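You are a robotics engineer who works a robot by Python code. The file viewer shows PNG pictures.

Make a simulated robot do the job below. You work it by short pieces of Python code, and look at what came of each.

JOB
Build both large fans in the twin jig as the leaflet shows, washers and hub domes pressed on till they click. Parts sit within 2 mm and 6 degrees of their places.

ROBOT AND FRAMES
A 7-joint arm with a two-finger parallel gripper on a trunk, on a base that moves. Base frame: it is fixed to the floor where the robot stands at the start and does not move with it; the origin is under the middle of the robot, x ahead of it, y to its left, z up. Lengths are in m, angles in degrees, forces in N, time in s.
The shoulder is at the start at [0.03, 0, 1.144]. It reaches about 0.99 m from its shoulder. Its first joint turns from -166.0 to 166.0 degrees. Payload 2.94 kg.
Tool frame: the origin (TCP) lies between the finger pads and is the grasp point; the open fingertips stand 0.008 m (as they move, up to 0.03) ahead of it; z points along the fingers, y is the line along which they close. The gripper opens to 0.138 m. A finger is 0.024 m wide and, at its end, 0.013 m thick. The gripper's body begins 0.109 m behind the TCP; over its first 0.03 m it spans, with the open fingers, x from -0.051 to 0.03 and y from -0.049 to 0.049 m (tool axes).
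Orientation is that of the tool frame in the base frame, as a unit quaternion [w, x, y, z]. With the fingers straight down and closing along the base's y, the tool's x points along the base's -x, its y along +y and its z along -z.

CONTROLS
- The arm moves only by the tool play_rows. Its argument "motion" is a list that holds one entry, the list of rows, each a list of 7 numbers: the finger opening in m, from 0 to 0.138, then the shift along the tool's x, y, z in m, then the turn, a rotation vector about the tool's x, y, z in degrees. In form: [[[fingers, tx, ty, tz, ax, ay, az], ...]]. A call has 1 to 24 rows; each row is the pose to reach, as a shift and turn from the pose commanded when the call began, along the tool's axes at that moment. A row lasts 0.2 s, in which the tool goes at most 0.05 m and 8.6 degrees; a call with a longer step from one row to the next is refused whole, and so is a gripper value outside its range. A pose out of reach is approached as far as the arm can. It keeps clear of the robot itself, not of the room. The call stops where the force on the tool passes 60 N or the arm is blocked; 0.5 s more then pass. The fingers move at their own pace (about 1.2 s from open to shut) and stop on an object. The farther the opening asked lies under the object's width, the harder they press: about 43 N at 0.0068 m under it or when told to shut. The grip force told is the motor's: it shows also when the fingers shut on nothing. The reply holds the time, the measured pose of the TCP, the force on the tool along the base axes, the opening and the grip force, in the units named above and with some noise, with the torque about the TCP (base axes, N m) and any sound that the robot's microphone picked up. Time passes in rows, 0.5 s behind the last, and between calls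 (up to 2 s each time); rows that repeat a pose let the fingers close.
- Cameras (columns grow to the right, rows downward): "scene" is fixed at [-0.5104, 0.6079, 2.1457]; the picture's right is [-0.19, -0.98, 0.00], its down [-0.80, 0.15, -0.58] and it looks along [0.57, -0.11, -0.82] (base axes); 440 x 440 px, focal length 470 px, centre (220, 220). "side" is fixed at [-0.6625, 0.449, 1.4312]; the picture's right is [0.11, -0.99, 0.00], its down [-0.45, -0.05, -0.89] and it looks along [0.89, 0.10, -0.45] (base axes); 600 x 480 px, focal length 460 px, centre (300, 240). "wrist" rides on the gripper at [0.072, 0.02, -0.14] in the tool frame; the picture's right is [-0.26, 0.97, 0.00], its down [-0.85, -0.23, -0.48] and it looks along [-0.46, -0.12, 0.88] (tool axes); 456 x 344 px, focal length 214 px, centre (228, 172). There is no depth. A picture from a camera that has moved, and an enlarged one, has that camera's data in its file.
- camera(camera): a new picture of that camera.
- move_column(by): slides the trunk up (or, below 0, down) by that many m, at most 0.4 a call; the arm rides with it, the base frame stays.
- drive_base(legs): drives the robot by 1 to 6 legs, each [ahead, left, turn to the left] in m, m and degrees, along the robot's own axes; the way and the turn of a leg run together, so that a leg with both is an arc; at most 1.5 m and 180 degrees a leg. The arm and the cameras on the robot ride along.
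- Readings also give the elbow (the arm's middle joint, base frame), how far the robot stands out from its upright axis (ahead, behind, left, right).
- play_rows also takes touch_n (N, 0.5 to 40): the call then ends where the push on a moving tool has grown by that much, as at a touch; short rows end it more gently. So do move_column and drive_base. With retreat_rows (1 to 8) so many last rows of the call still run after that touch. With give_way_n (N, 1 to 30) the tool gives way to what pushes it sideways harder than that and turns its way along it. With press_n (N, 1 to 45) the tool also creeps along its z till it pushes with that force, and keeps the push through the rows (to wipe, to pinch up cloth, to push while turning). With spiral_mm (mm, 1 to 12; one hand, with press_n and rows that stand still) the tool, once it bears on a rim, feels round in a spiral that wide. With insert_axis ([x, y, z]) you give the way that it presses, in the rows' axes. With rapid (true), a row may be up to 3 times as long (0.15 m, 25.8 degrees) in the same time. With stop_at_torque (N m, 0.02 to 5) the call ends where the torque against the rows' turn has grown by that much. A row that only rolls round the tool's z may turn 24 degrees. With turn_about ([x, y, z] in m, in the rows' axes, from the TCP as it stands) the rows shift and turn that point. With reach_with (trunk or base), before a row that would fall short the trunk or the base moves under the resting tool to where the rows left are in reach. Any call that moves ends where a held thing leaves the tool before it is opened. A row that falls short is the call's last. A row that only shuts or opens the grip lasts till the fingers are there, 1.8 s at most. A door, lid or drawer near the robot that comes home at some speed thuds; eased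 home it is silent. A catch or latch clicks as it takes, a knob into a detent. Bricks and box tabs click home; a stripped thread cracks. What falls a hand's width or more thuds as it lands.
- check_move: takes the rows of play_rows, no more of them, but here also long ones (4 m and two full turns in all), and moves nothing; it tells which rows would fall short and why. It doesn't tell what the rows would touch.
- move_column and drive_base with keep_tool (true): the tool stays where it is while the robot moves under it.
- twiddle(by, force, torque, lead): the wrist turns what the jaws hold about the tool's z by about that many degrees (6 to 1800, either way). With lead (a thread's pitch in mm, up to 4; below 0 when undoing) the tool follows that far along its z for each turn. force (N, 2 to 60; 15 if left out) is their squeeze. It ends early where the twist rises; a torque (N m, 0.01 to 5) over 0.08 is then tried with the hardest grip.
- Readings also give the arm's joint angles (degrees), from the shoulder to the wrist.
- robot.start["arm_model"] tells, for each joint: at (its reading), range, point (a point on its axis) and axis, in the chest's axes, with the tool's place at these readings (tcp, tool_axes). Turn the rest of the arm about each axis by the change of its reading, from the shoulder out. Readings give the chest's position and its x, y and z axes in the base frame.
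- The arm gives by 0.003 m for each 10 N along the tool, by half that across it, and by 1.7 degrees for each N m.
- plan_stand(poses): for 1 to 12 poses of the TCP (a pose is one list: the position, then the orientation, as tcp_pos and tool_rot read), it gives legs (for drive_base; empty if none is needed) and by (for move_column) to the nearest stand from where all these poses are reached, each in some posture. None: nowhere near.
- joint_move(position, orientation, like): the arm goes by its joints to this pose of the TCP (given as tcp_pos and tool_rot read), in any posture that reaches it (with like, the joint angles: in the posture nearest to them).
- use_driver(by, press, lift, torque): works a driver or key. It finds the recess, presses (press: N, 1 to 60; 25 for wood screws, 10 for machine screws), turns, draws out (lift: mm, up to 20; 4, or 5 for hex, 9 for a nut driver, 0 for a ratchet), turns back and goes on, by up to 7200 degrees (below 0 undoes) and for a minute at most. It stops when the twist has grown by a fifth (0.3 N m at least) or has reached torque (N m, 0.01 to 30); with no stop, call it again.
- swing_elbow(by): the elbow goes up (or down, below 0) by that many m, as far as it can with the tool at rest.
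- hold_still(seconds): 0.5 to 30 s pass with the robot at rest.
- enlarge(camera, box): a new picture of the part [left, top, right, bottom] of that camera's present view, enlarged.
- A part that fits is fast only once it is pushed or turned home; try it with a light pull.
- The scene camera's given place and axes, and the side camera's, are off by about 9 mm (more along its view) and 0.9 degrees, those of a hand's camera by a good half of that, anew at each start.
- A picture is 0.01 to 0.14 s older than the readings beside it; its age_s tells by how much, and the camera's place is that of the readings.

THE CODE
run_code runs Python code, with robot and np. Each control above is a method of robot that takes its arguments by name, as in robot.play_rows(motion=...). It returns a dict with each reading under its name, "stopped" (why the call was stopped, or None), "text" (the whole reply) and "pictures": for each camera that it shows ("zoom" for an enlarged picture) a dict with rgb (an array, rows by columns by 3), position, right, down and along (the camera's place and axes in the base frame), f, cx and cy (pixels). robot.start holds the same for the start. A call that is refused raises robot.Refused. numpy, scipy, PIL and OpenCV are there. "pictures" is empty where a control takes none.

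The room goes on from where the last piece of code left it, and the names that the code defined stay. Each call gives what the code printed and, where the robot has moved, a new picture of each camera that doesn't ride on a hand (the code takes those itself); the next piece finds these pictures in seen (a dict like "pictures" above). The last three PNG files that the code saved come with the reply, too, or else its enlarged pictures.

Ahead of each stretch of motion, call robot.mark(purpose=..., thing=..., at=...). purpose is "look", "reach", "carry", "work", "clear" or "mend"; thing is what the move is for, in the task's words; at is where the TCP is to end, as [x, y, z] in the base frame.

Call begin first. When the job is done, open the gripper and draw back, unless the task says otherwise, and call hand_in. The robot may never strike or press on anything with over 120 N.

Request:
begin()

```text
The code runs in /workdir/runs/start0.
t: 0.0
tcp_pos: [0.4164, 0.0137, 1.1335]
tool_rot: [-0.001, -0.001, 1.0, -0.001]
wrist_force: [-0.2, -0.3, 0.4]
wrist_torque: [-0.04, -0.02, 0.01]
width: 0.1381
grasp_force: 0.1
joint angles: [-13.1, 2.3, -11.4, 109.1, 0.5, 68.6, 1.5]
elbow: [0.0777, 0.0049, 1.5006]
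trunk travel left (down, up): [-0.364, 0.089]
robot x, y, heading: [-0.0041, -0.0068, 0.0]
stands out: [0.467, 0.283, 0.283, 0.283]
chest position: [0.0006, 0.0006, 1.1447]
chest axes: [[1.0, 0.0, 0.0], [0.0, 1.0, 0.0], [0.0, 0.0, 1.0]]
at 0 s; pictures: scene, side
```

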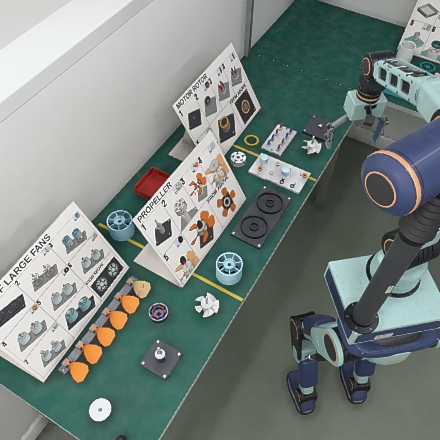

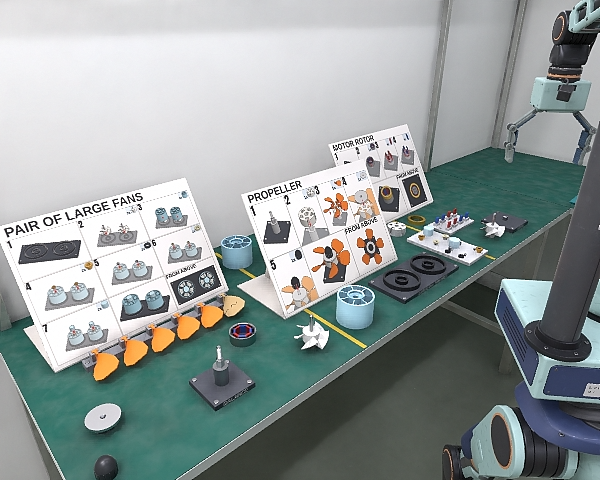

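```python
from PIL import Image
import json
def save(p,name,scale=1):
    im=Image.fromarray(np.asarray(p['rgb']).astype(np.uint8))
    if scale!=1: im=im.resize((int(im.width*scale),int(im.height*scale)),Image.LANCZOS)
    im.save(name)
r=robot.enlarge(camera='side',box=[0,170,240,370]); save(r['pictures']['zoom'],'a.png'); print(r['text']); print({k:v for k,v in r['pictures']['zoom'].items() if k!='rgb'}, r['pictures']['zoom']['rgb'].shape)
r=robot.enlarge(camera='side',box=[360,190,540,320]); save(r['pictures']['zoom'],'b.png')
r=robot.enlarge(camera='scene',box=[200,100,350,260]); save(r['pictures']['zoom'],'c.png')
print(robot.start.keys()); print(robot.start['arm_model'])
```

```text
2.40 times; it has an f, cx and cy of its own
{'position': array([-0.6625,  0.449 ,  1.4312]), 'right': array([ 0.1113, -0.9938,  0.    ]), 'down': array([-0.4455, -0.0499, -0.8939]), 'along': array([ 0.8883,  0.0995, -0.4483]), 'f': 1105.2, 'cx': 720.0, 'cy': 168.0, 'age_s': 0.083} (480, 600, 3)
dict_keys(['stopped', 'text', 't', 'tcp_pos', 'tool_rot', 'wrist_force', 'wrist_torque', 'width', 'grasp_force', 'joint angles', 'elbow', 'trunk travel left (down, up)', 'robot x, y, heading', 'stands out', 'chest position', 'chest axes', 'pictures', 'arm_model'])
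{'at': [-13.1, 2.26, -11.39, 109.15, 0.48, 68.64, 1.53], 'range': [[-164.0, 164.0], [-84.0, 118.0], [-147.0, 147.0], [2.0, 147.0], [-164.0, 164.0], [-115.0, 115.0], [-172.0, 172.0]], 'point': [[0.03, 0.0, -0.14], [0.03, 0.0, 0.0], [0.0342, 0.001, 0.1079], [0.078, 0.0042, 0.3584], [0.1947, 0.0076, 0.3494], [0.4163, 0.0136, 0.2627], [0.4163, 0.0136, 0.1927]], 'axis': [[0.0, 0.0, -1.0], [-0.2266, 0.974, 0.0], [0.0385, 0.0089, 0.9992], [-0.0298, 0.9995, -0.0078], [0.931, 0.025, -0.3643], [-0.0268, 0.9996, 0.0], [0.0, 0.0, -1.0]], 'slides': [False, False, False, False, False, False, False], 'tcp': [0.4163, 0.0136, -0.0093], 'tool_axes': [[-1.0, 0.0, 0.0], [0.0, 1.0, 0.0], [0.0, 0.0, -1.0]]}
at 0 s; pictures: a.png, b.png, c.png
```

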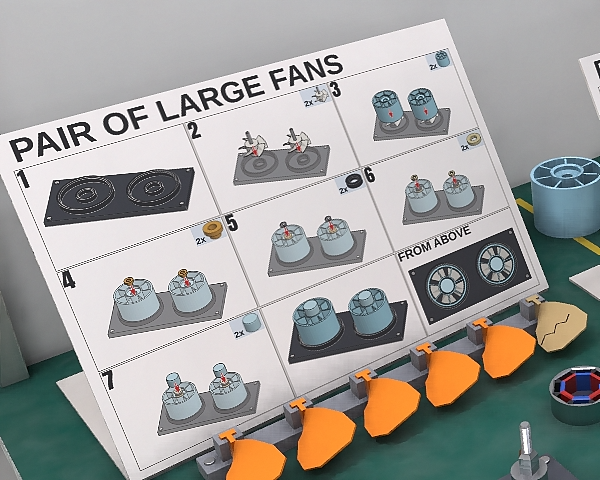

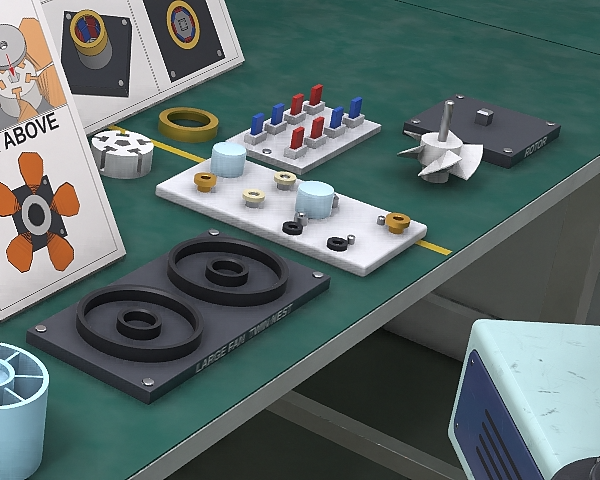

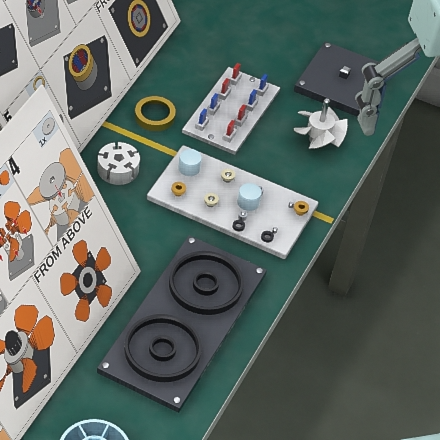

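```python
def Z(cam,box,name=None):
    r=robot.enlarge(camera=cam,box=box); p=r['pictures']['zoom']
    if name: save(p,name)
    return p
Z('side',[70,195,160,267],'a.png');Z('side',[125,180,215,270],'b.png');Z('side',[20,250,120,330],'c.png')
```

```text
at 0 s; pictures: a.png, b.png, c.png
```

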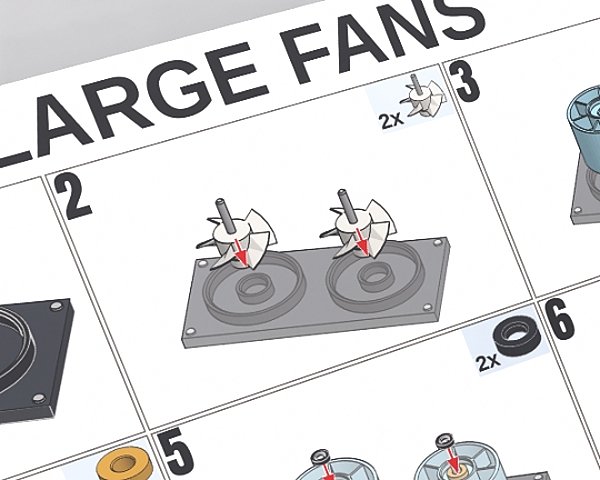

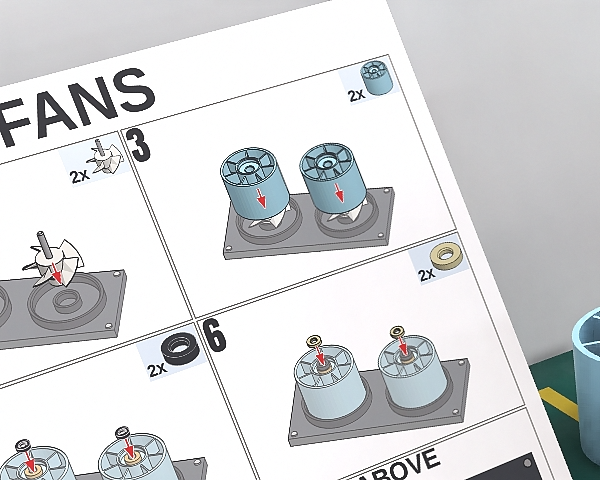

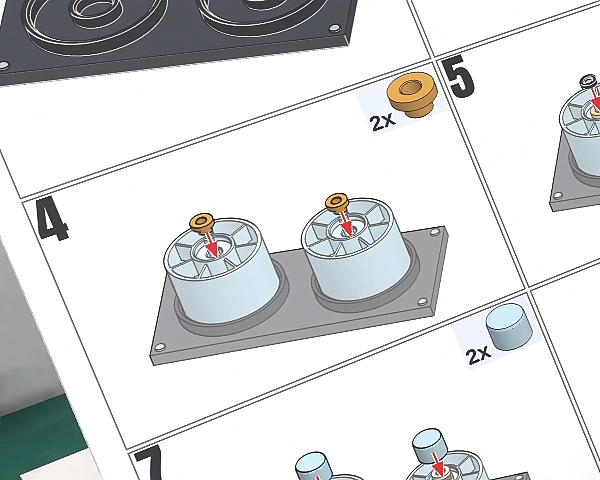

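```python
Z('side',[85,230,175,302],'a.png');Z('side',[35,295,135,375],'b.png');Z('side',[110,250,230,340],'c.png')
```

```text
at 0 s; pictures: a.png, b.png, c.png
```

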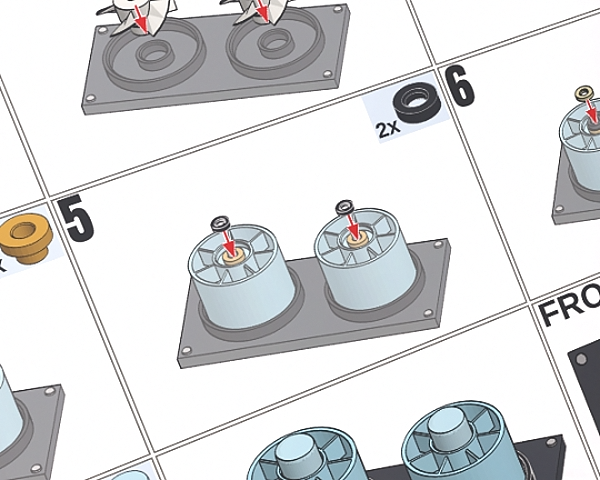

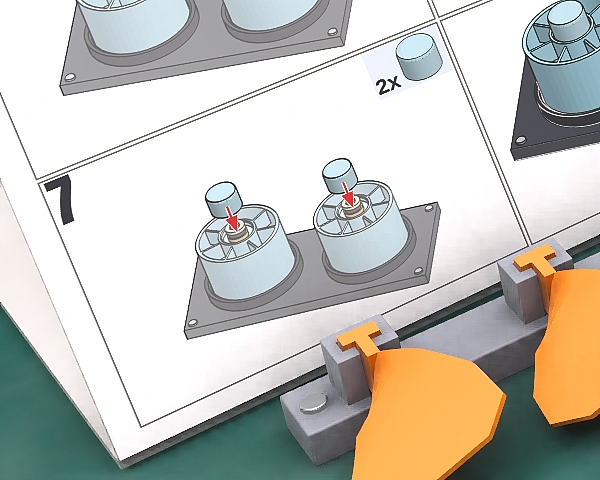

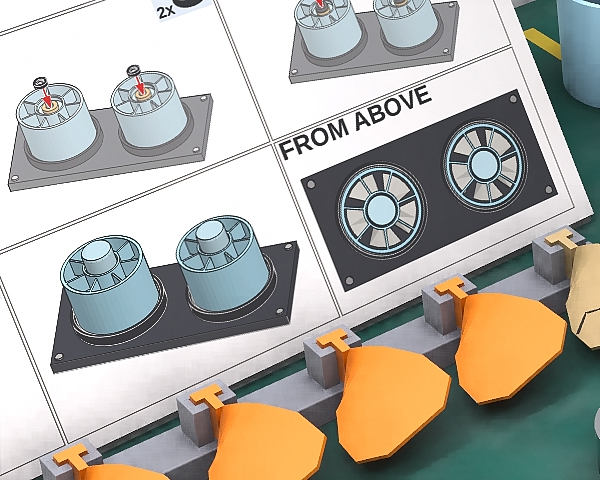

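```python
Z('side',[405,210,495,282],'a.png');Z('scene',[243,140,315,212],'b.png');Z('side',[285,275,385,355],'c.png')
```

```text
at 0 s; pictures: a.png, b.png, c.png
```

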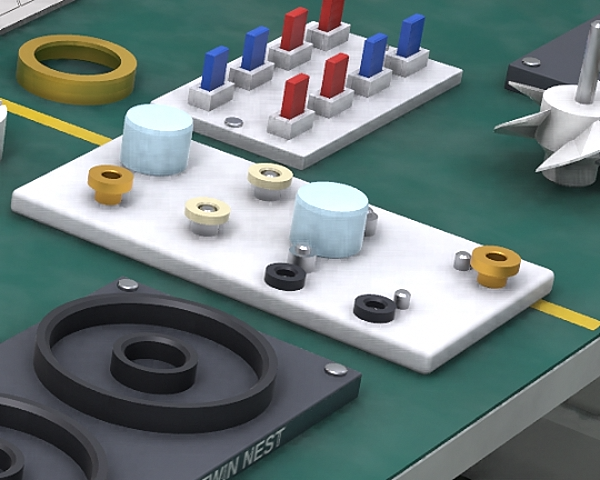

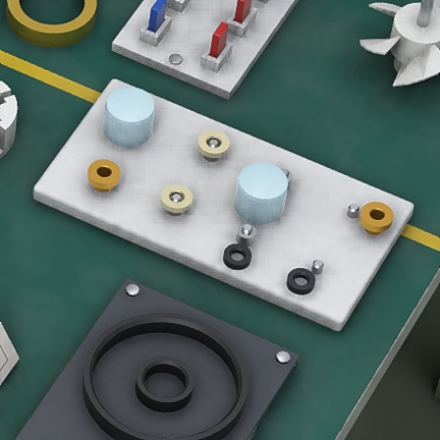

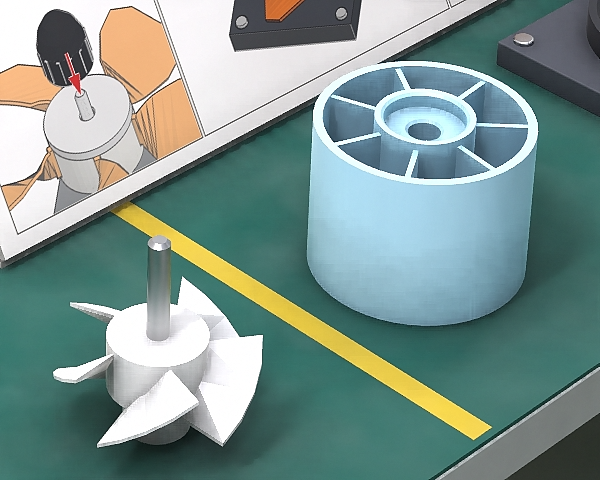

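```python
Z('scene',[180,245,260,325],'a.png');Z('scene',[85,160,185,260],'b.png');Z('side',[200,210,290,282],'c.png')
```

```text
at 0 s; pictures: a.png, b.png, c.png
```

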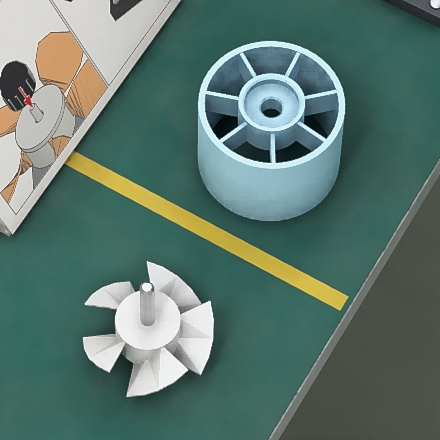

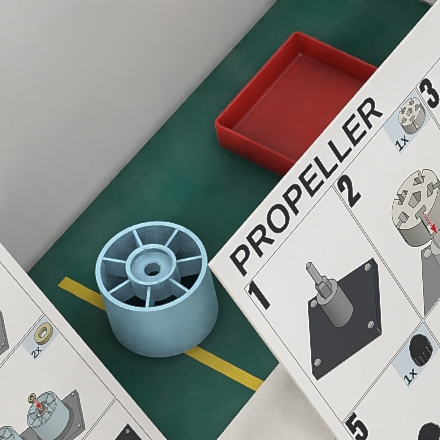

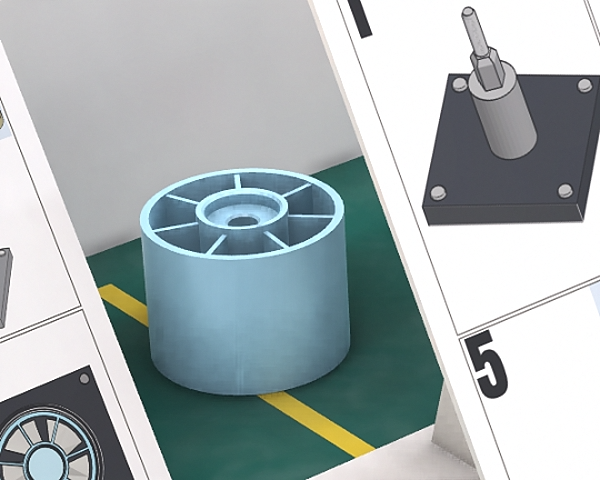

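```python
np.set_printoptions(precision=4,suppress=True,linewidth=160)
from scipy.spatial.transform import Rotation as Rot
def ray(p,u,v):
    d=np.array(p['along'])+np.array(p['right'])*(u-p['cx'])/p['f']+np.array(p['down'])*(v-p['cy'])/p['f']
    return np.array(p['position']),d/np.linalg.norm(d)
def proj(p,X):
    d=np.asarray(X)-np.array(p['position']); z=d@np.array(p['along'])
    return np.stack([p['cx']+p['f']*(d@np.array(p['right']))/z,p['cy']+p['f']*(d@np.array(p['down']))/z],-1)
def tri(rays):
    A=np.zeros((3,3));b=np.zeros(3)
    for o,d in rays:
        M=np.eye(3)-np.outer(d,d);A+=M;b+=M@o
    X=np.linalg.solve(A,b)
    return X,[float(np.linalg.norm(np.cross(X-o,d))) for o,d in rays]
def onz(p,u,v,z):
    o,d=ray(p,u,v);return o+d*(z-o[2])/d[2]
SC=robot.start['pictures']['scene'];SD=robot.start['pictures']['side']
print({k:v for k,v in SC.items() if k!='rgb'})
sa=Z('side',[405,210,495,282]);sb=Z('scene',[243,140,315,212])
for n,a,b in [('bushA',(110,175),(104,172)),('bushB',(496,257),(376,214)),('wash1',(207,209),(176,196)),('wash2',(270,174),(213,143)),('sp1',(285,271),(237,254)),('sp2',(374,304),(301,279)),('dome1',(157,116),(130,104)),('dome2',(331,196),(262,181)),('scr1',(127,284),(133,290)),('scr2',(336,369),(283,357)),('trayc',(428,360),(339,322))]:
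    print(n,*tri([ray(sa,*a),ray(sb,*b)]))
sa=Z('side',[285,275,385,355]);sb=Z('scene',[180,245,260,325])
for n,a,b in [('imp1 tip',(159,240),(147,286)),('h1 top',(425,120),(271,103))]:
    print(n,*tri([ray(sa,*a),ray(sb,*b)]))
sa=Z('side',[200,210,290,282]);sb=Z('scene',[85,160,185,260])
print('h2',*tri([ray(sa,242,210),ray(sb,152,264)]))
sa=Z('side',[360,190,540,320]);sb=Z('scene',[200,100,350,260])
for n,a,b in [('imp2 tip',(449,101),(327,101)),('nestA',(228,266),(206,281)),('nestB',(139,319),(163,347)),('s3',(40,328),(106,365)),('s4',(148,381),(177,400))]:
    print(n,*tri([ray(sa,*a),ray(sb,*b)]))
r=robot.camera(camera='wrist');save(r['pictures']['wrist'],'a.png',2);print({k:v for k,v in r['pictures']['wrist'].items() if k!='rgb'})
save(SC,'b.png',2);save(SD,'c.png',2)
```

```text
{'position': array([-0.5104,  0.6079,  2.1457]), 'right': array([-0.1852, -0.9827,  0.    ]), 'down': array([-0.8029,  0.1513, -0.5766]), 'along': array([ 0.5666, -0.1068, -0.817 ]), 'f': 470.1, 'cx': 220.0, 'cy': 220.0, 'age_s': 0.095}
bushA [0.6189 0.2326 0.8162] [0.009444998016028189, 0.009444998016028255]
bushB [0.5528 0.0787 0.8181] [0.009449936385785389, 0.009449936385785411]
wash1 [0.5933 0.1932 0.8141] [0.009487770910832215, 0.009487770910832274]
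wash2 [0.6299 0.1602 0.8154] [0.009629323900488212, 0.00962932390048805]
sp1 [0.5446 0.1672 0.8102] [0.009548072820602578, 0.009548072820602608]
sp2 [0.5182 0.1349 0.8104] [0.00926712991622787, 0.00926712991622794]
dome1 [0.6605 0.2072 0.8277] [0.009061449610867443, 0.009061449610867592]
dome2 [0.583  0.1434 0.8285] [0.009344668251229716, 0.00934466825122952]
scr1 [0.5326 0.2347 0.8061] [0.00943590946491431, 0.009435909464914372]
scr2 [0.4652 0.1601 0.8074] [0.00960521142703447, 0.009605211427034493]
trayc [0.4892 0.1178 0.8008] [0.00971573795527014, 0.009715737955270079]
imp1 tip [0.1094 0.5218 0.8683] [0.010205181463490545, 0.010205181463490694]
h1 top [0.2156 0.4312 0.8545] [0.010353082831414024, 0.010353082831413852]
h2 [0.4548 0.7626 0.85  ] [0.009661266997518899, 0.009661266997518982]
imp2 tip [0.6843 0.0124 0.8744] [0.00848773354245277, 0.008487733542452684]
nestA [0.4562 0.2346 0.8154] [0.010223707168017444, 0.0102237071680175]
nestB [0.3669 0.3128 0.8139] [0.0099649546766878, 0.009964954676687916]
s3 [0.3602 0.3872 0.8046] [0.009672853264678122, 0.009672853264677884]
s4 [0.2915 0.3122 0.8073] [0.010124551871304129, 0.010124551871304052]
{'position': array([0.3438, 0.0335, 1.274 ]), 'right': array([ 0.2607,  0.9655, -0.0009]), 'down': array([ 0.8494, -0.2289,  0.4757]), 'along': array([ 0.459 , -0.1247, -0.8796]), 'f': 214.5, 'cx': 228.0, 'cy': 172.0, 'age_s': 0.033}
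at 0 s; pictures: a.png, b.png, c.png
```

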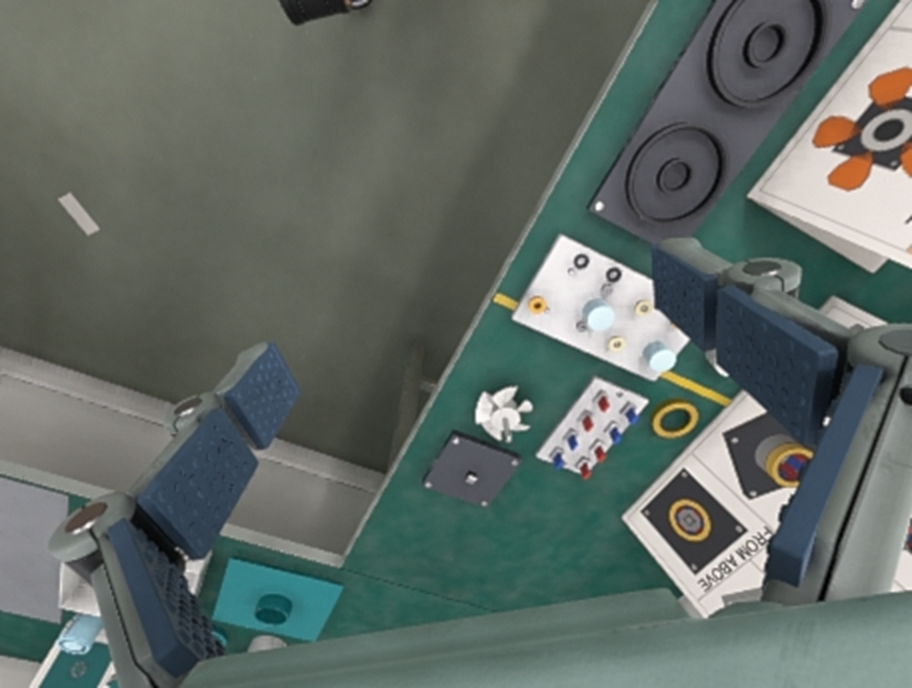

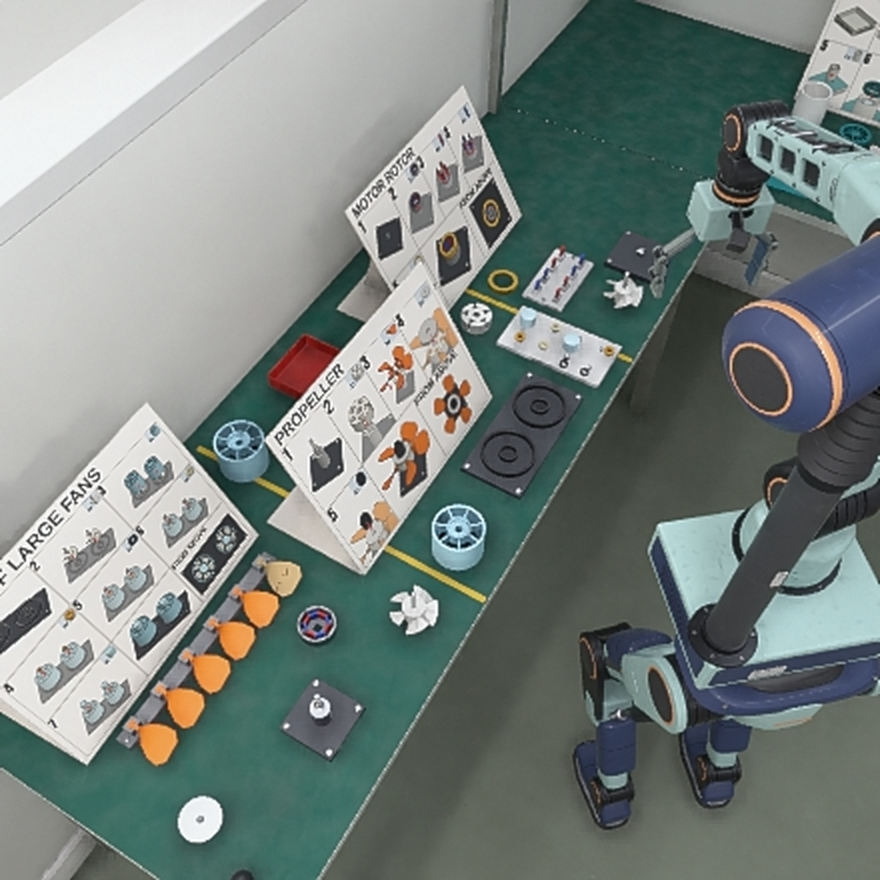

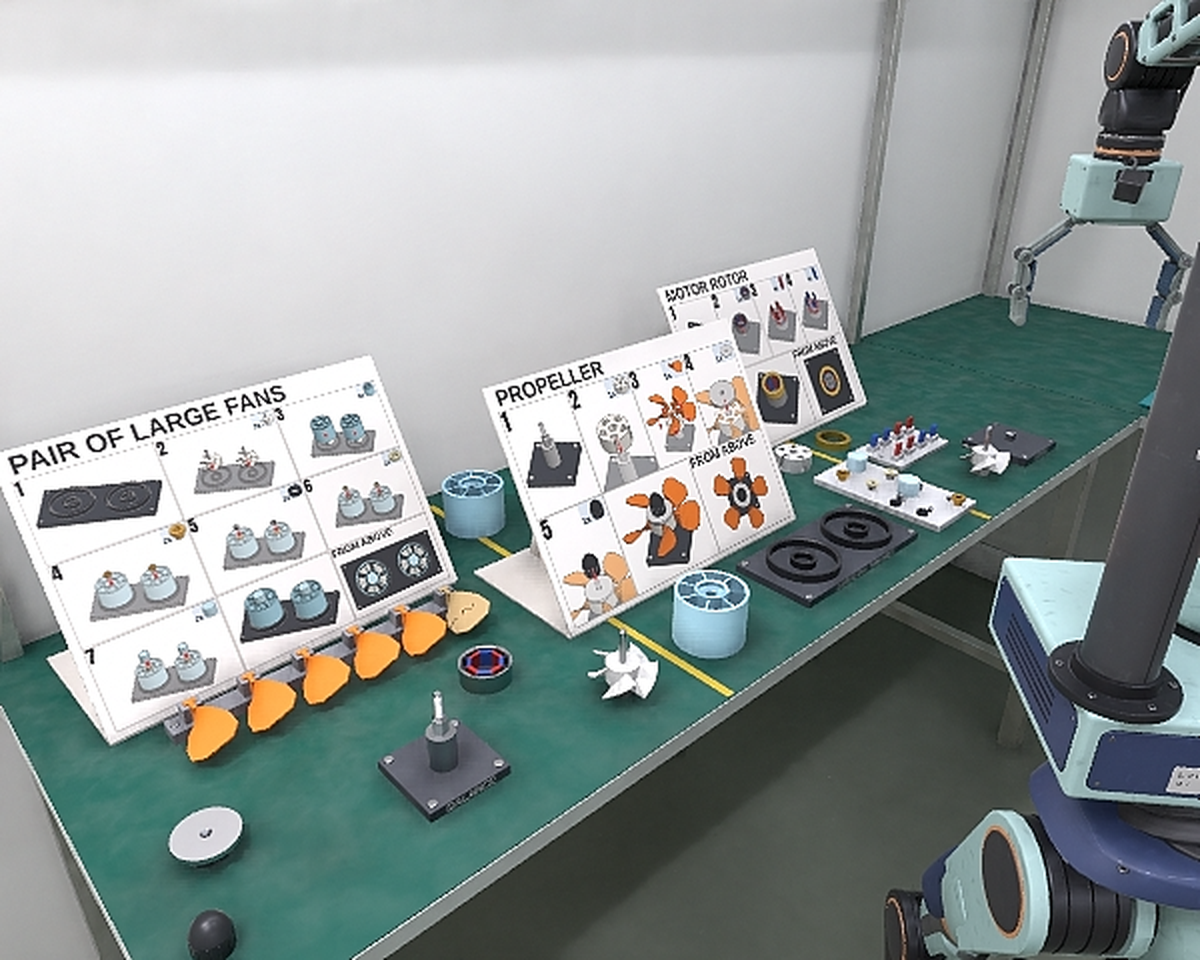

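```python
def state():
    r=robot.camera(camera='wrist'); return r
r=state(); print(r.keys(), r['text'])
W0a=Z('wrist',[240,105,360,195],'a.png');W0b=Z('wrist',[285,0,445,125],'b.png');W0c=Z('wrist',[200,175,330,265],'c.png')
for p in (W0a,W0b,W0c): print({k:v for k,v in p.items() if k!='rgb'},p['rgb'].shape)
save(W0a,'a.png',2);save(W0b,'b.png',2);save(W0c,'c.png',2)
```

```text
dict_keys(['stopped', 'text', 'taken', 'pictures']) taken
{'position': array([0.3438, 0.0335, 1.274 ]), 'right': array([ 0.2607,  0.9655, -0.0009]), 'down': array([ 0.8494, -0.2289,  0.4757]), 'along': array([ 0.459 , -0.1247, -0.8796]), 'f': 815.1, 'cx': -45.6, 'cy': 255.6, 'age_s': 0.033} (344, 456, 3)
{'position': array([0.3438, 0.0335, 1.274 ]), 'right': array([ 0.2607,  0.9655, -0.0009]), 'down': array([ 0.8494, -0.2289,  0.4757]), 'along': array([ 0.459 , -0.1247, -0.8796]), 'f': 590.3, 'cx': -149.0, 'cy': 473.3, 'age_s': 0.033} (344, 456, 3)
{'position': array([0.3438, 0.0335, 1.274 ]), 'right': array([ 0.2607,  0.9655, -0.0009]), 'down': array([ 0.8494, -0.2289,  0.4757]), 'along': array([ 0.459 , -0.1247, -0.8796]), 'f': 752.4, 'cx': 98.2, 'cy': 3.6, 'age_s': 0.033} (344, 456, 3)
at 0 s; pictures: a.png, b.png, c.png
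```

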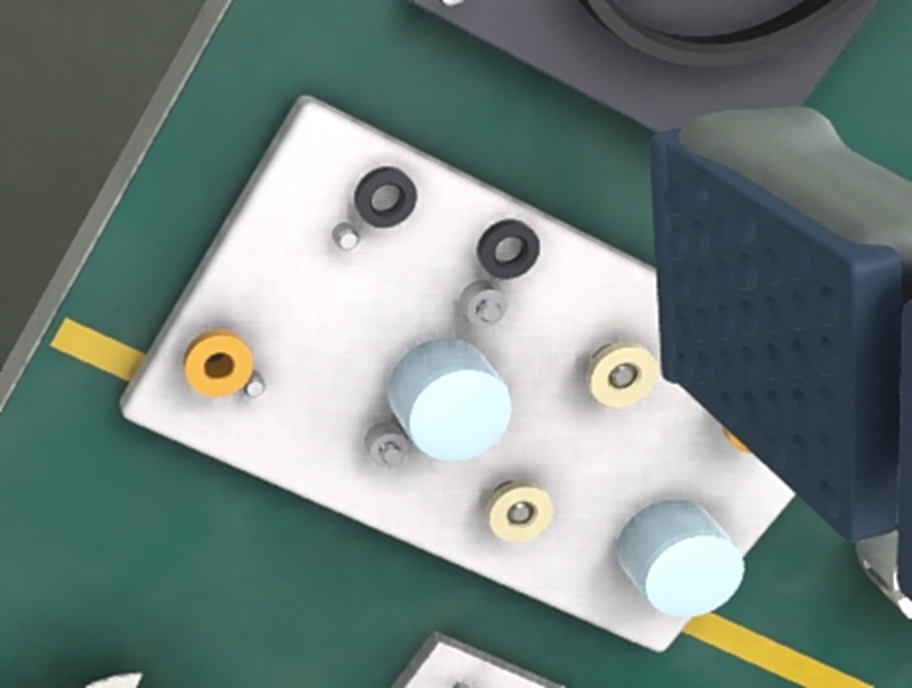

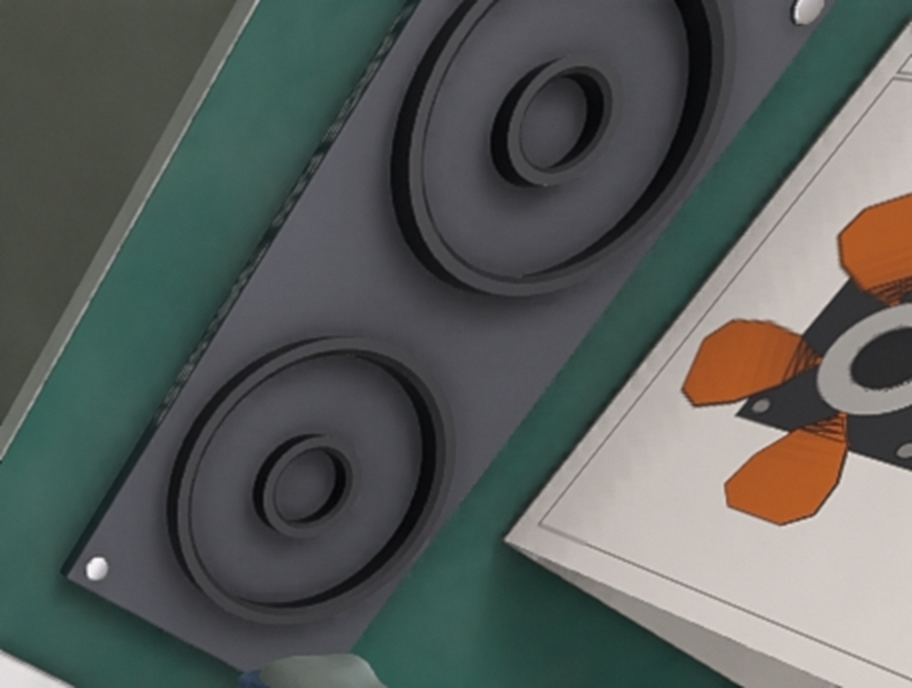

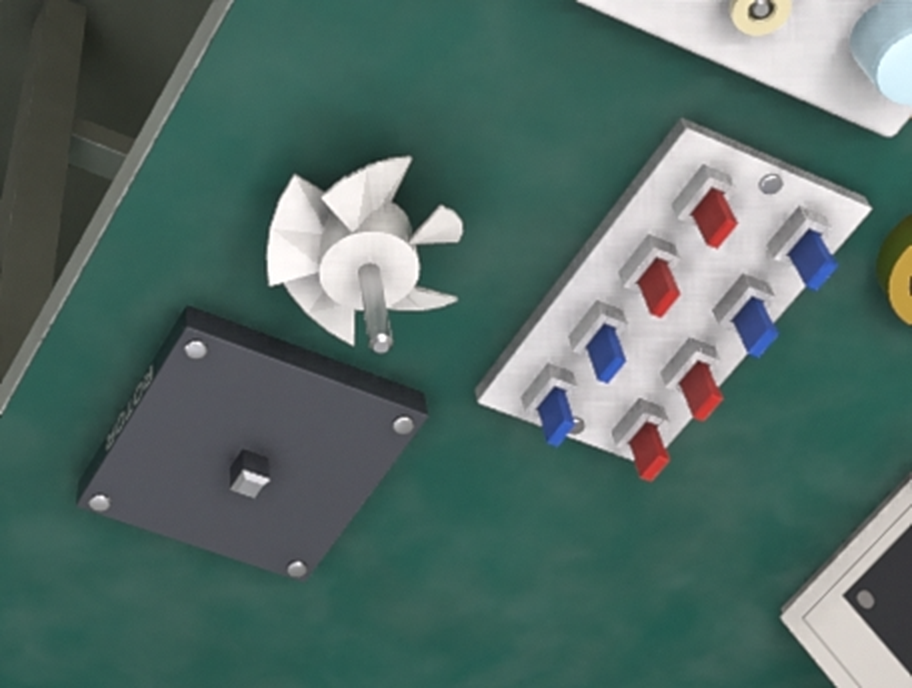

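```python
G1=Z('side',[490,70,600,175],'a.png');G2=Z('scene',[315,75,395,155]);save(G2,'b.png',2)
save(G1,'a.png',1.5)
obs=[]
def O(p,cam,scale,**kw):
    for k,(u,v) in kw.items(): obs.append(dict(p={a:b for a,b in p.items() if a!='rgb'},cam=cam,n=k,uv=np.array([u,v])/scale,s=1.0))
O(W0a,'wrist',2,bushB=(219,365),wash1=(623,376),wash2=(520,513),sp1=(509.5,251),sp2=(386,199),dome1=(694,577),dome2=(460,415),peg1=(348,239),peg2=(254,389))
O(W0b,'wrist',2,scr2=(97,568),s3=(809,9),nestA=(310,492),nestB=(560,126),propBR=(504,540))
O(W0c,'wrist',2,imp2=(381,344),r1=(196,350),r2=(403,425),r3=(297,570),r4=(100,503),m1=(771,184))
sa=Z('side',[405,210,495,282]);sb=Z('scene',[243,140,315,212])
O(sa,'side',1,bushA=(110,175),bushB=(496,257),wash1=(207,209),wash2=(270,174),sp1=(285,271),sp2=(374,304),dome1=(157,116),dome2=(331,196),scr1=(127,284),scr2=(336,369),peg1=(403,293),peg2=(462,255),m1=(234,121))
O(sb,'scene',1,bushA=(104,172),bushB=(376,214),wash1=(176,196),wash2=(213,143),sp1=(237,254),sp2=(301,279),dome1=(130,104),dome2=(262,181),scr1=(133,290),scr2=(283,357),peg1=(318,264),peg2=(353,208),m1=(176,59))
sa=Z('side',[285,275,385,355]);sb=Z('scene',[180,245,260,325])
O(sa,'side',1,imp1=(159,240),h1=(425,119),y1=(492,429),y2=(474,440));O(sb,'scene',1,imp1=(147,286),h1=(271,103),y1=(349,297),y2=(341,310))
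sa=Z('side',[200,210,290,282]);sb=Z('scene',[85,160,185,260])
O(sa,'side',1,h2=(242,210),y3=(110,283));O(sb,'scene',1,h2=(152,264),y3=(65,276))
sa=Z('side',[360,190,540,320]);sb=Z('scene',[200,100,350,260])
O(sa,'side',1,imp2=(449,101),nestA=(228,266),nestB=(139,319),s3=(40,328),s4=(148,381),r1=(508,151),r4=(551,124),propBR=(125,258))
O(sb,'scene',1,imp2=(327,101),nestA=(206,281),nestB=(163,347),s3=(106,365),s4=(177,400),r3=(329,46),propBR=(139,271))
O(SD,'side',2,propTL=(483,389),propTR=(731,318),propBL=(570,636),fanTR=(370,354),fanBR=(457,580),fanBL=(112,741),motTR=(815,247),motTL=(657,287),motBR=(865,402),propBack=(475,571))
O(SC,'scene',2,propTL=(265,436),propTR=(420,260),propBL=(362,573),fanTR=(148,403),fanBR=(259,538),fanBL=(88,764),motTR=(464,86),motTL=(345,210),motBR=(522,217),propBack=(268,523))
from scipy.optimize import least_squares
def corr(p,c):
    R=np.stack([p['right'],p['down'],p['along']],1).astype(float)
    U,_,Vt=np.linalg.svd(R);R=U@Vt
    q=dict(p);q['position']=np.array(p['position'])+R@c[3:6]
    R2=R@Rot.from_rotvec(c[:3]).as_matrix();q['right'],q['down'],q['along']=R2.T
    return q
CAL={k:np.zeros(6) for k in('wrist','side','scene')}
PT={}
def bundle(extra=None,verbose=True):
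    names=sorted({o['n'] for o in obs if sum(o2['n']==o['n'] for o2 in obs)>1})
    for n in names:
        if n not in PT: PT[n]=tri([ray(corr(o['p'],CAL[o['cam']]),*o['uv']) for o in obs if o['n']==n])[0]
    cams=['wrist','side','scene']
    x0=np.concatenate([CAL[c] for c in cams]+[PT[n] for n in names])
    oo=[o for o in obs if o['n'] in names]
    def f(x):
        C={c:x[6*i:6*i+6] for i,c in enumerate(cams)};P={n:x[18+3*i:21+3*i] for i,n in enumerate(names)}
        res=[(proj(corr(o['p'],C[o['cam']]),P[o['n']])-o['uv'])/o['s'] for o in oo]
        for c in cams:
            k=0.55 if c=='wrist' else 1
            res.append(C[c]/(k*np.array([0.01,0.01,0.01,0.006,0.006,0.012])))
        if extra: res.append(np.array(extra(P,C)))
        return np.concatenate(res)
    s=least_squares(f,x0,x_scale=0.01)
    for i,c in enumerate(cams): CAL[c]=s.x[6*i:6*i+6]
    cov=np.linalg.inv(s.jac.T@s.jac);sd=np.sqrt(np.diag(cov))
    for i,n in enumerate(names): PT[n]=s.x[18+3*i:21+3*i]
    if verbose:
        for i,c in enumerate(cams): print(c,CAL[c],sd[6*i:6*i+6])
        for i,n in enumerate(names): print(n,PT[n],sd[18+3*i:21+3*i])
        for i,o in enumerate(oo):
            if np.linalg.norm(s.fun[2*i:2*i+2])>2: print('bad',o['cam'],o['n'],s.fun[2*i:2*i+2])
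def extra(P,C):
    e=[]
    for g in [('scr1','scr2','s3','s4'),('imp1','imp2'),('h1','h2'),('y1','y2','y3'),('bushA','bushB'),('dome1','dome2'),('nestA','nestB'),('r1','r3','r4'),('wash1','wash2'),('sp1','sp2')]:
        e+=[(P[a][2]-P[g[0]][2])/0.0003 for a in g[1:]]
    return e
bundle(extra)
```

```text
wrist [-0.004  -0.0025 -0.0011 -0.0002 -0.0006  0.0037] [0.0036 0.0044 0.0038 0.0031 0.0032 0.0054]
side [ 0.0001  0.0004 -0.0033 -0.0034 -0.0034 -0.0053] [0.0021 0.0033 0.0025 0.004  0.0042 0.0068]
scene [ 0.0028  0.0094 -0.0103  0.0028 -0.0007  0.0024] [0.0034 0.0034 0.004  0.0047 0.0049 0.0087]
bushA [0.6181 0.2253 0.8234] [0.0057 0.0038 0.0063]
bushB [0.5564 0.0698 0.8234] [0.0053 0.0038 0.0063]
dome1 [0.6608 0.1998 0.8342] [0.0058 0.0039 0.0063]
dome2 [0.5855 0.1351 0.8342] [0.0054 0.0037 0.0063]
fanBL [-0.0391  0.9972  0.809 ] [0.0067 0.0076 0.0082]
fanBR [0.2795 0.7371 0.8092] [0.0081 0.0058 0.0087]
fanTR [0.3769 0.853  1.0668] [0.0078 0.0064 0.0065]
h1 [0.2114 0.4235 0.8638] [0.0042 0.0035 0.0061]
h2 [0.4393 0.7517 0.8638] [0.0057 0.0054 0.0061]
imp1 [0.1037 0.5137 0.8784] [0.0042 0.0038 0.006 ]
imp2 [0.6924 0.0025 0.8784] [0.0061 0.0041 0.006 ]
m1 [0.7163 0.1532 0.8086] [0.0063 0.004  0.0065]
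motBR [0.9545 0.1422 0.8085] [0.0151 0.0061 0.0103]
motTL [0.7407 0.5218 1.0656] [0.0109 0.0052 0.0072]
motTR [1.0529 0.2527 1.0661] [0.0145 0.0058 0.0078]
nestA [0.459  0.2261 0.8199] [0.0049 0.0035 0.0062]
nestB [0.3678 0.3046 0.8198] [0.0046 0.0035 0.0062]
peg1 [0.5294 0.1132 0.8173] [0.0051 0.0037 0.0063]
peg2 [0.57   0.0796 0.8163] [0.0053 0.0038 0.0064]
propBL [0.192  0.582  0.8008] [0.0075 0.0047 0.0088]
propBR [0.5006 0.3045 0.8011] [0.0051 0.0037 0.0064]
propBack [0.3066 0.7208 0.8066] [0.0084 0.0057 0.0088]
propTL [0.2948 0.693  1.0597] [0.0071 0.0051 0.0065]
propTR [0.6073 0.4122 1.0596] [0.0096 0.0046 0.007 ]
r1 [ 0.7347 -0.0745  0.8127] [0.0068 0.0046 0.0068]
r3 [ 0.8659 -0.0647  0.8127] [0.0079 0.0049 0.0068]
r4 [ 0.8055 -0.1358  0.8127] [0.0075 0.0051 0.0068]
s3 [0.3568 0.38   0.813 ] [0.0047 0.0037 0.0063]
s4 [0.2919 0.3038 0.813 ] [0.0044 0.0034 0.0063]
scr1 [0.5323 0.2271 0.8129] [0.0053 0.0037 0.0063]
scr2 [0.4675 0.1515 0.8129] [0.0049 0.0035 0.0063]
sp1 [0.5465 0.1588 0.8157] [0.0052 0.0037 0.0063]
sp2 [0.5211 0.1261 0.8157] [0.0051 0.0036 0.0063]
wash1 [0.5922 0.186  0.8217] [0.0054 0.0037 0.0063]
wash2 [0.6312 0.1523 0.8217] [0.0057 0.0038 0.0063]
y1 [0.1149 0.3957 0.7993] [0.0041 0.0035 0.0063]
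y2 [0.108  0.402  0.7993] [0.0041 0.0035 0.0063]
y3 [0.4875 0.8266 0.7993] [0.0062 0.006  0.0064]
at 0 s; pictures: b.png, a.png
```

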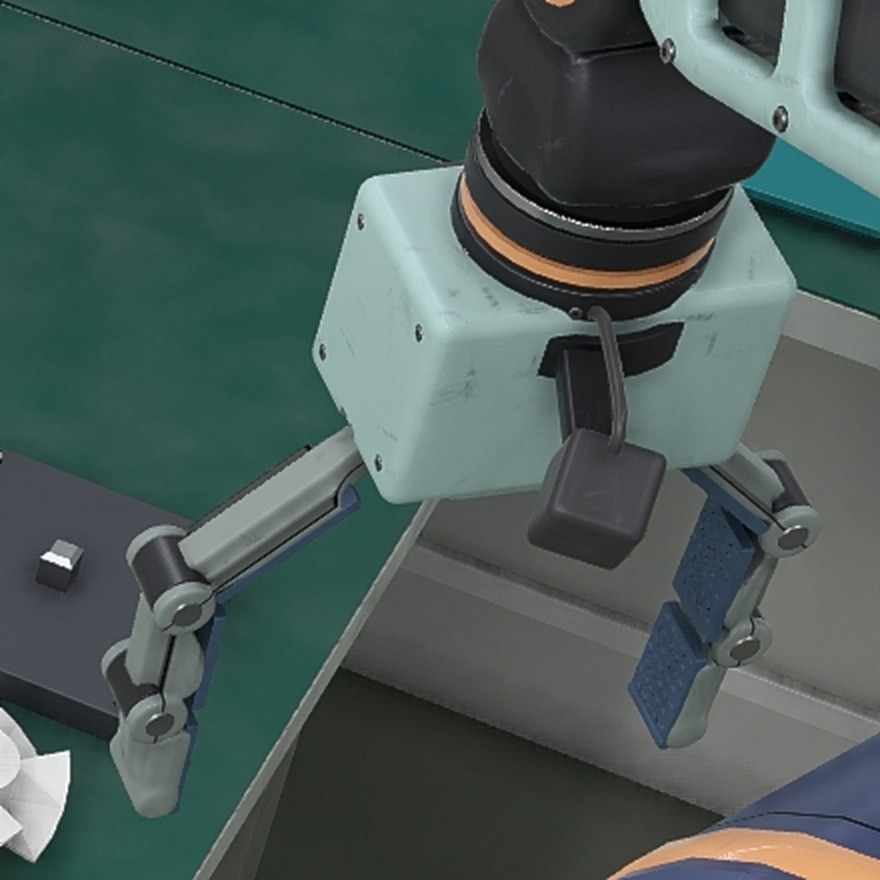

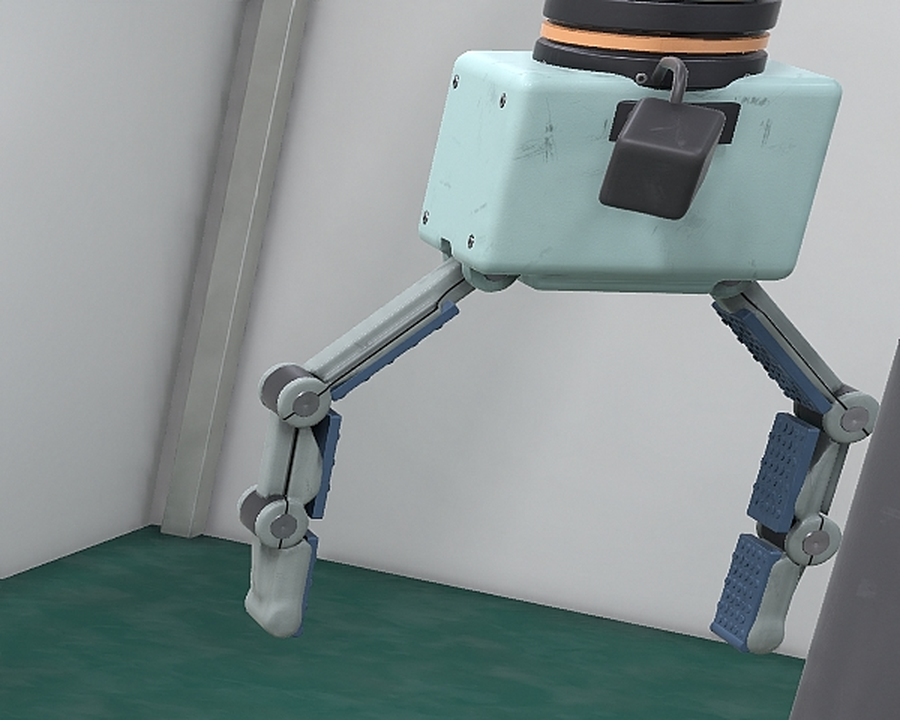

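```python
ang=np.arctan2(*(PT['nestA']-PT['nestB'])[[1,0]]);print(np.degrees(ang))
E=np.array([np.cos(ang),np.sin(ang),0]);N=np.array([-np.sin(ang),np.cos(ang),0]);UP=np.array([0,0,1.])
for n in PT: print(n,np.array([PT[n]@E,PT[n]@N,PT[n][2]]))
def Rdown(yaw,lean=0):
    # yaw: heading of tool -x ; lean: fingers tipped toward heading
    return Rot.from_euler('z',yaw,degrees=True)*Rot.from_euler('y',-lean,degrees=True)*Rot.from_matrix(np.diag([-1.,1,-1]))
def q_of(R): x=R.as_quat();return [float(x[3]),float(x[0]),float(x[1]),float(x[2])]
def R_of(q): return Rot.from_quat([q[1],q[2],q[3],q[0]])
def pose(p,R): return [float(a) for a in p]+q_of(R)
Y=49.3
for lean in (0,10,15,20):
    r=robot.plan_stand(poses=[pose(PT['h2']+[0,0,-0.01],Rdown(Y,lean)),pose(PT['h2']+[0,0,0.27],Rdown(Y,lean))]);print(lean,r['text'])
r=robot.plan_stand(poses=[pose(PT[k]+[0,0,0.02],Rdown(Y)) for k in('imp1','imp2','h1','dome1','nestA','nestB','bushB')]);print(r['text'])
B1=Z('side',[430,250,600,480],'a.png');B2=Z('scene',[270,220,440,420]);save(B2,'b.png',2)
B3=Z('scene',[80,110,260,290]);save(B3,'c.png',2)
```

```text
-40.71572205769429
bushA [0.3215 0.5739 0.8234]
bushB [0.3762 0.4158 0.8234]
dome1 [0.3705 0.5824 0.8342]
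dome2 [0.3556 0.4843 0.8342]
fanBL [-0.6801  0.7304  0.809 ]
fanBR [-0.269   0.741   0.8092]
fanTR [-0.2708  0.8924  1.0668]
h1 [-0.1161  0.4589  0.8638]
h2 [-0.1574  0.8563  0.8638]
imp1 [-0.2565  0.457   0.8784]
imp2 [0.5232 0.4535 0.8784]
m1 [0.443  0.5834 0.8086]
motBR [0.6307 0.7304 0.8085]
motTL [0.221  0.8787 1.0656]
motTR [0.6332 0.8784 1.0661]
nestA [0.2004 0.4708 0.8199]
nestB [0.0801 0.4708 0.8198]
peg1 [0.3275 0.4311 0.8173]
peg2 [0.3801 0.4322 0.8163]
propBL [-0.2342  0.5664  0.8008]
propBR [0.1808 0.5573 0.8011]
propBack [-0.2378  0.7463  0.8066]
propTL [-0.2286  0.7175  1.0597]
propTR [0.1914 0.7086 1.0596]
r1 [0.6055 0.4228 0.8127]
r3 [0.6985 0.5158 0.8127]
r4 [0.6991 0.4225 0.8127]
s3 [0.0226 0.5207 0.813 ]
s4 [0.023  0.4207 0.813 ]
scr1 [0.2553 0.5193 0.8129]
scr2 [0.2556 0.4198 0.8129]
sp1 [0.3106 0.4769 0.8157]
sp2 [0.3127 0.4355 0.8157]
wash1 [0.3275 0.5273 0.8217]
wash2 [0.3791 0.5272 0.8217]
y1 [-0.1711  0.3748  0.7993]
y2 [-0.1804  0.3752  0.7993]
y3 [-0.1697  0.9445  0.7993]
0 legs: [[0.0, 0.3, 0.0], [0.0, 0.0, 60.0]]
by: 0.0
10 legs: [[0.075, 0.225, 0.0], [0.0, 0.0, 60.0]]
by: 0.0
15 legs: [[0.15, 0.15, 0.0], [0.0, 0.0, 30.0]]
by: 0.0
20 legs: [[0.0, 0.225, 0.0]]
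by: 0.0
legs: [[0.15, 0.0, 0.0]]
by: 0.0
at 0 s; pictures: scene, side, a.png, b.png, c.png
```

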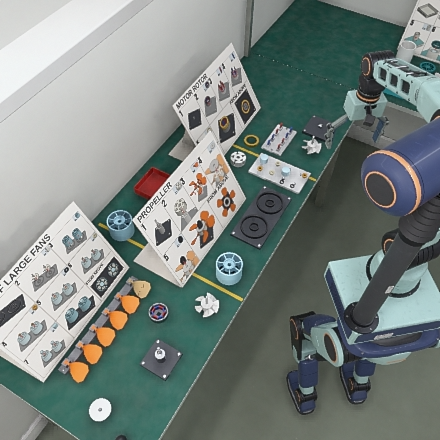

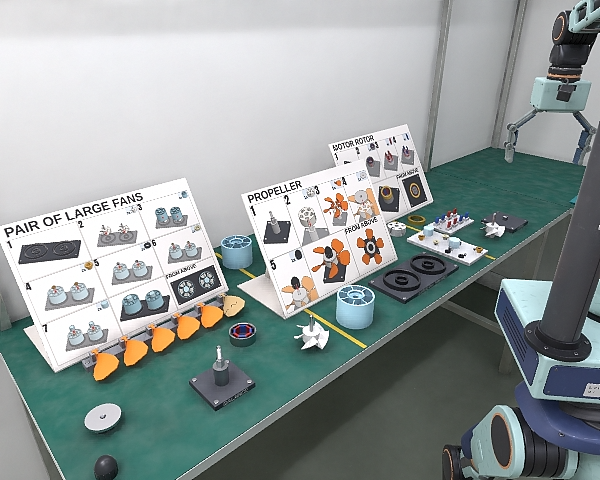

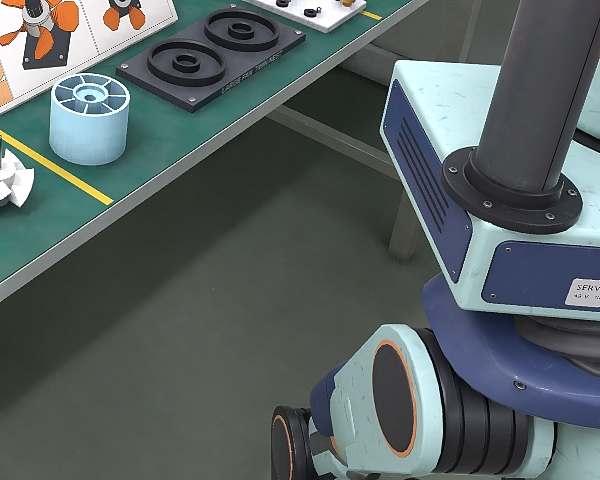

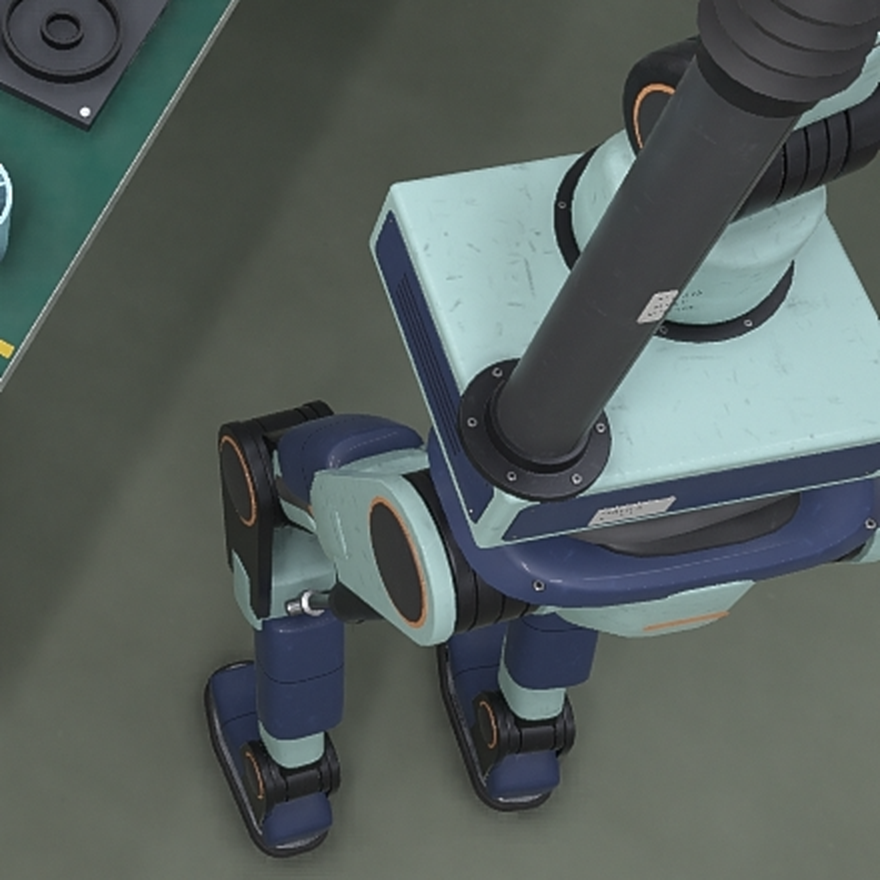

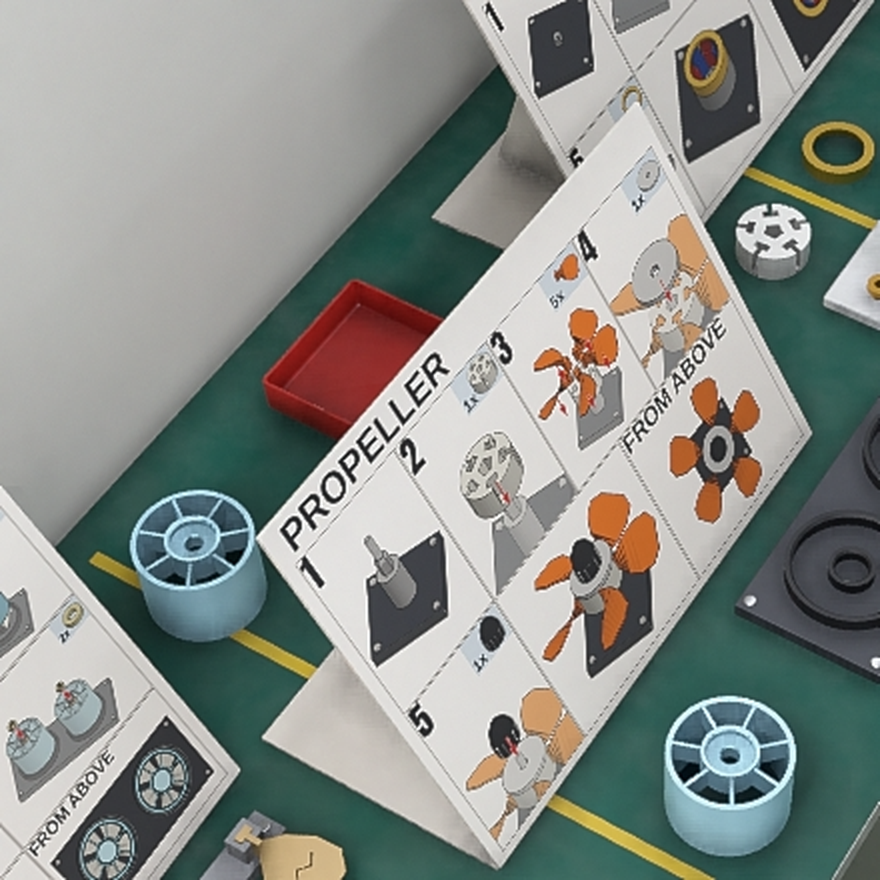

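```python
def C(p,cam): return corr(p,CAL[cam])
for n,a,b in [('FLtop',(397,62),(392,184)),('FLbot',(381,130),(371,243)),('RLbot',(461,310),(479,547)),('knee',(277,445),(238,475)),('hip',(393,397),(397,562)),('ring',(520,385),(538,585))]:
    print(n,*tri([ray(C(B1,'side'),*a),ray(C(B2,'scene'),b[0]/2,b[1]/2)]))
for uv in [(240,0),(0,385)]:
    X=onz(C(B2,'scene'),uv[0]/2,uv[1]/2,0.7993);print('edge',X@E,X@N)
X=onz(C(B3,'scene'),270/2,310/2,0.7993);print('wall',X@E,X@N)
X=onz(C(B2,'scene'),225/2,665/2,0.03);print('toe',X)
X=onz(C(B1,'side'),403,258,0.0);print('leg',X@E,X@N)
Z('side',[160,255,235,315],'a.png')
p=Z('scene',[80,240,140,300]);save(p,'b.png',2)
```

```text
FLtop [0.0953 0.162  0.9931] [0.00026482353315185233, 0.00026482353315186014]
FLbot [0.0904 0.1637 0.9237] [0.00011322956350850851, 0.00011322956350849243]
RLbot [-0.1216  0.1615  0.9181] [0.0001250032829103856, 0.00012500328291055148]
knee [0.1223 0.1817 0.4568] [0.0031095725449990655, 0.0031095725449989614]
hip [-0.0762  0.1686  0.7741] [6.210318908222706e-05, 6.210318908224933e-05]
ring [-0.135   0.1133  0.8642] [0.00029083994876901895, 0.00029083994876884765]
edge 0.18822619812653896 0.3656965291094716
edge -0.2017753015909814 0.3702912550109438
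wall 0.07664986607853297 0.9732570852110105
toe [0.0863 0.1395 0.03  ]
leg 0.9259078737888977 0.4270513690119103
at 0 s; pictures: a.png, b.png
```

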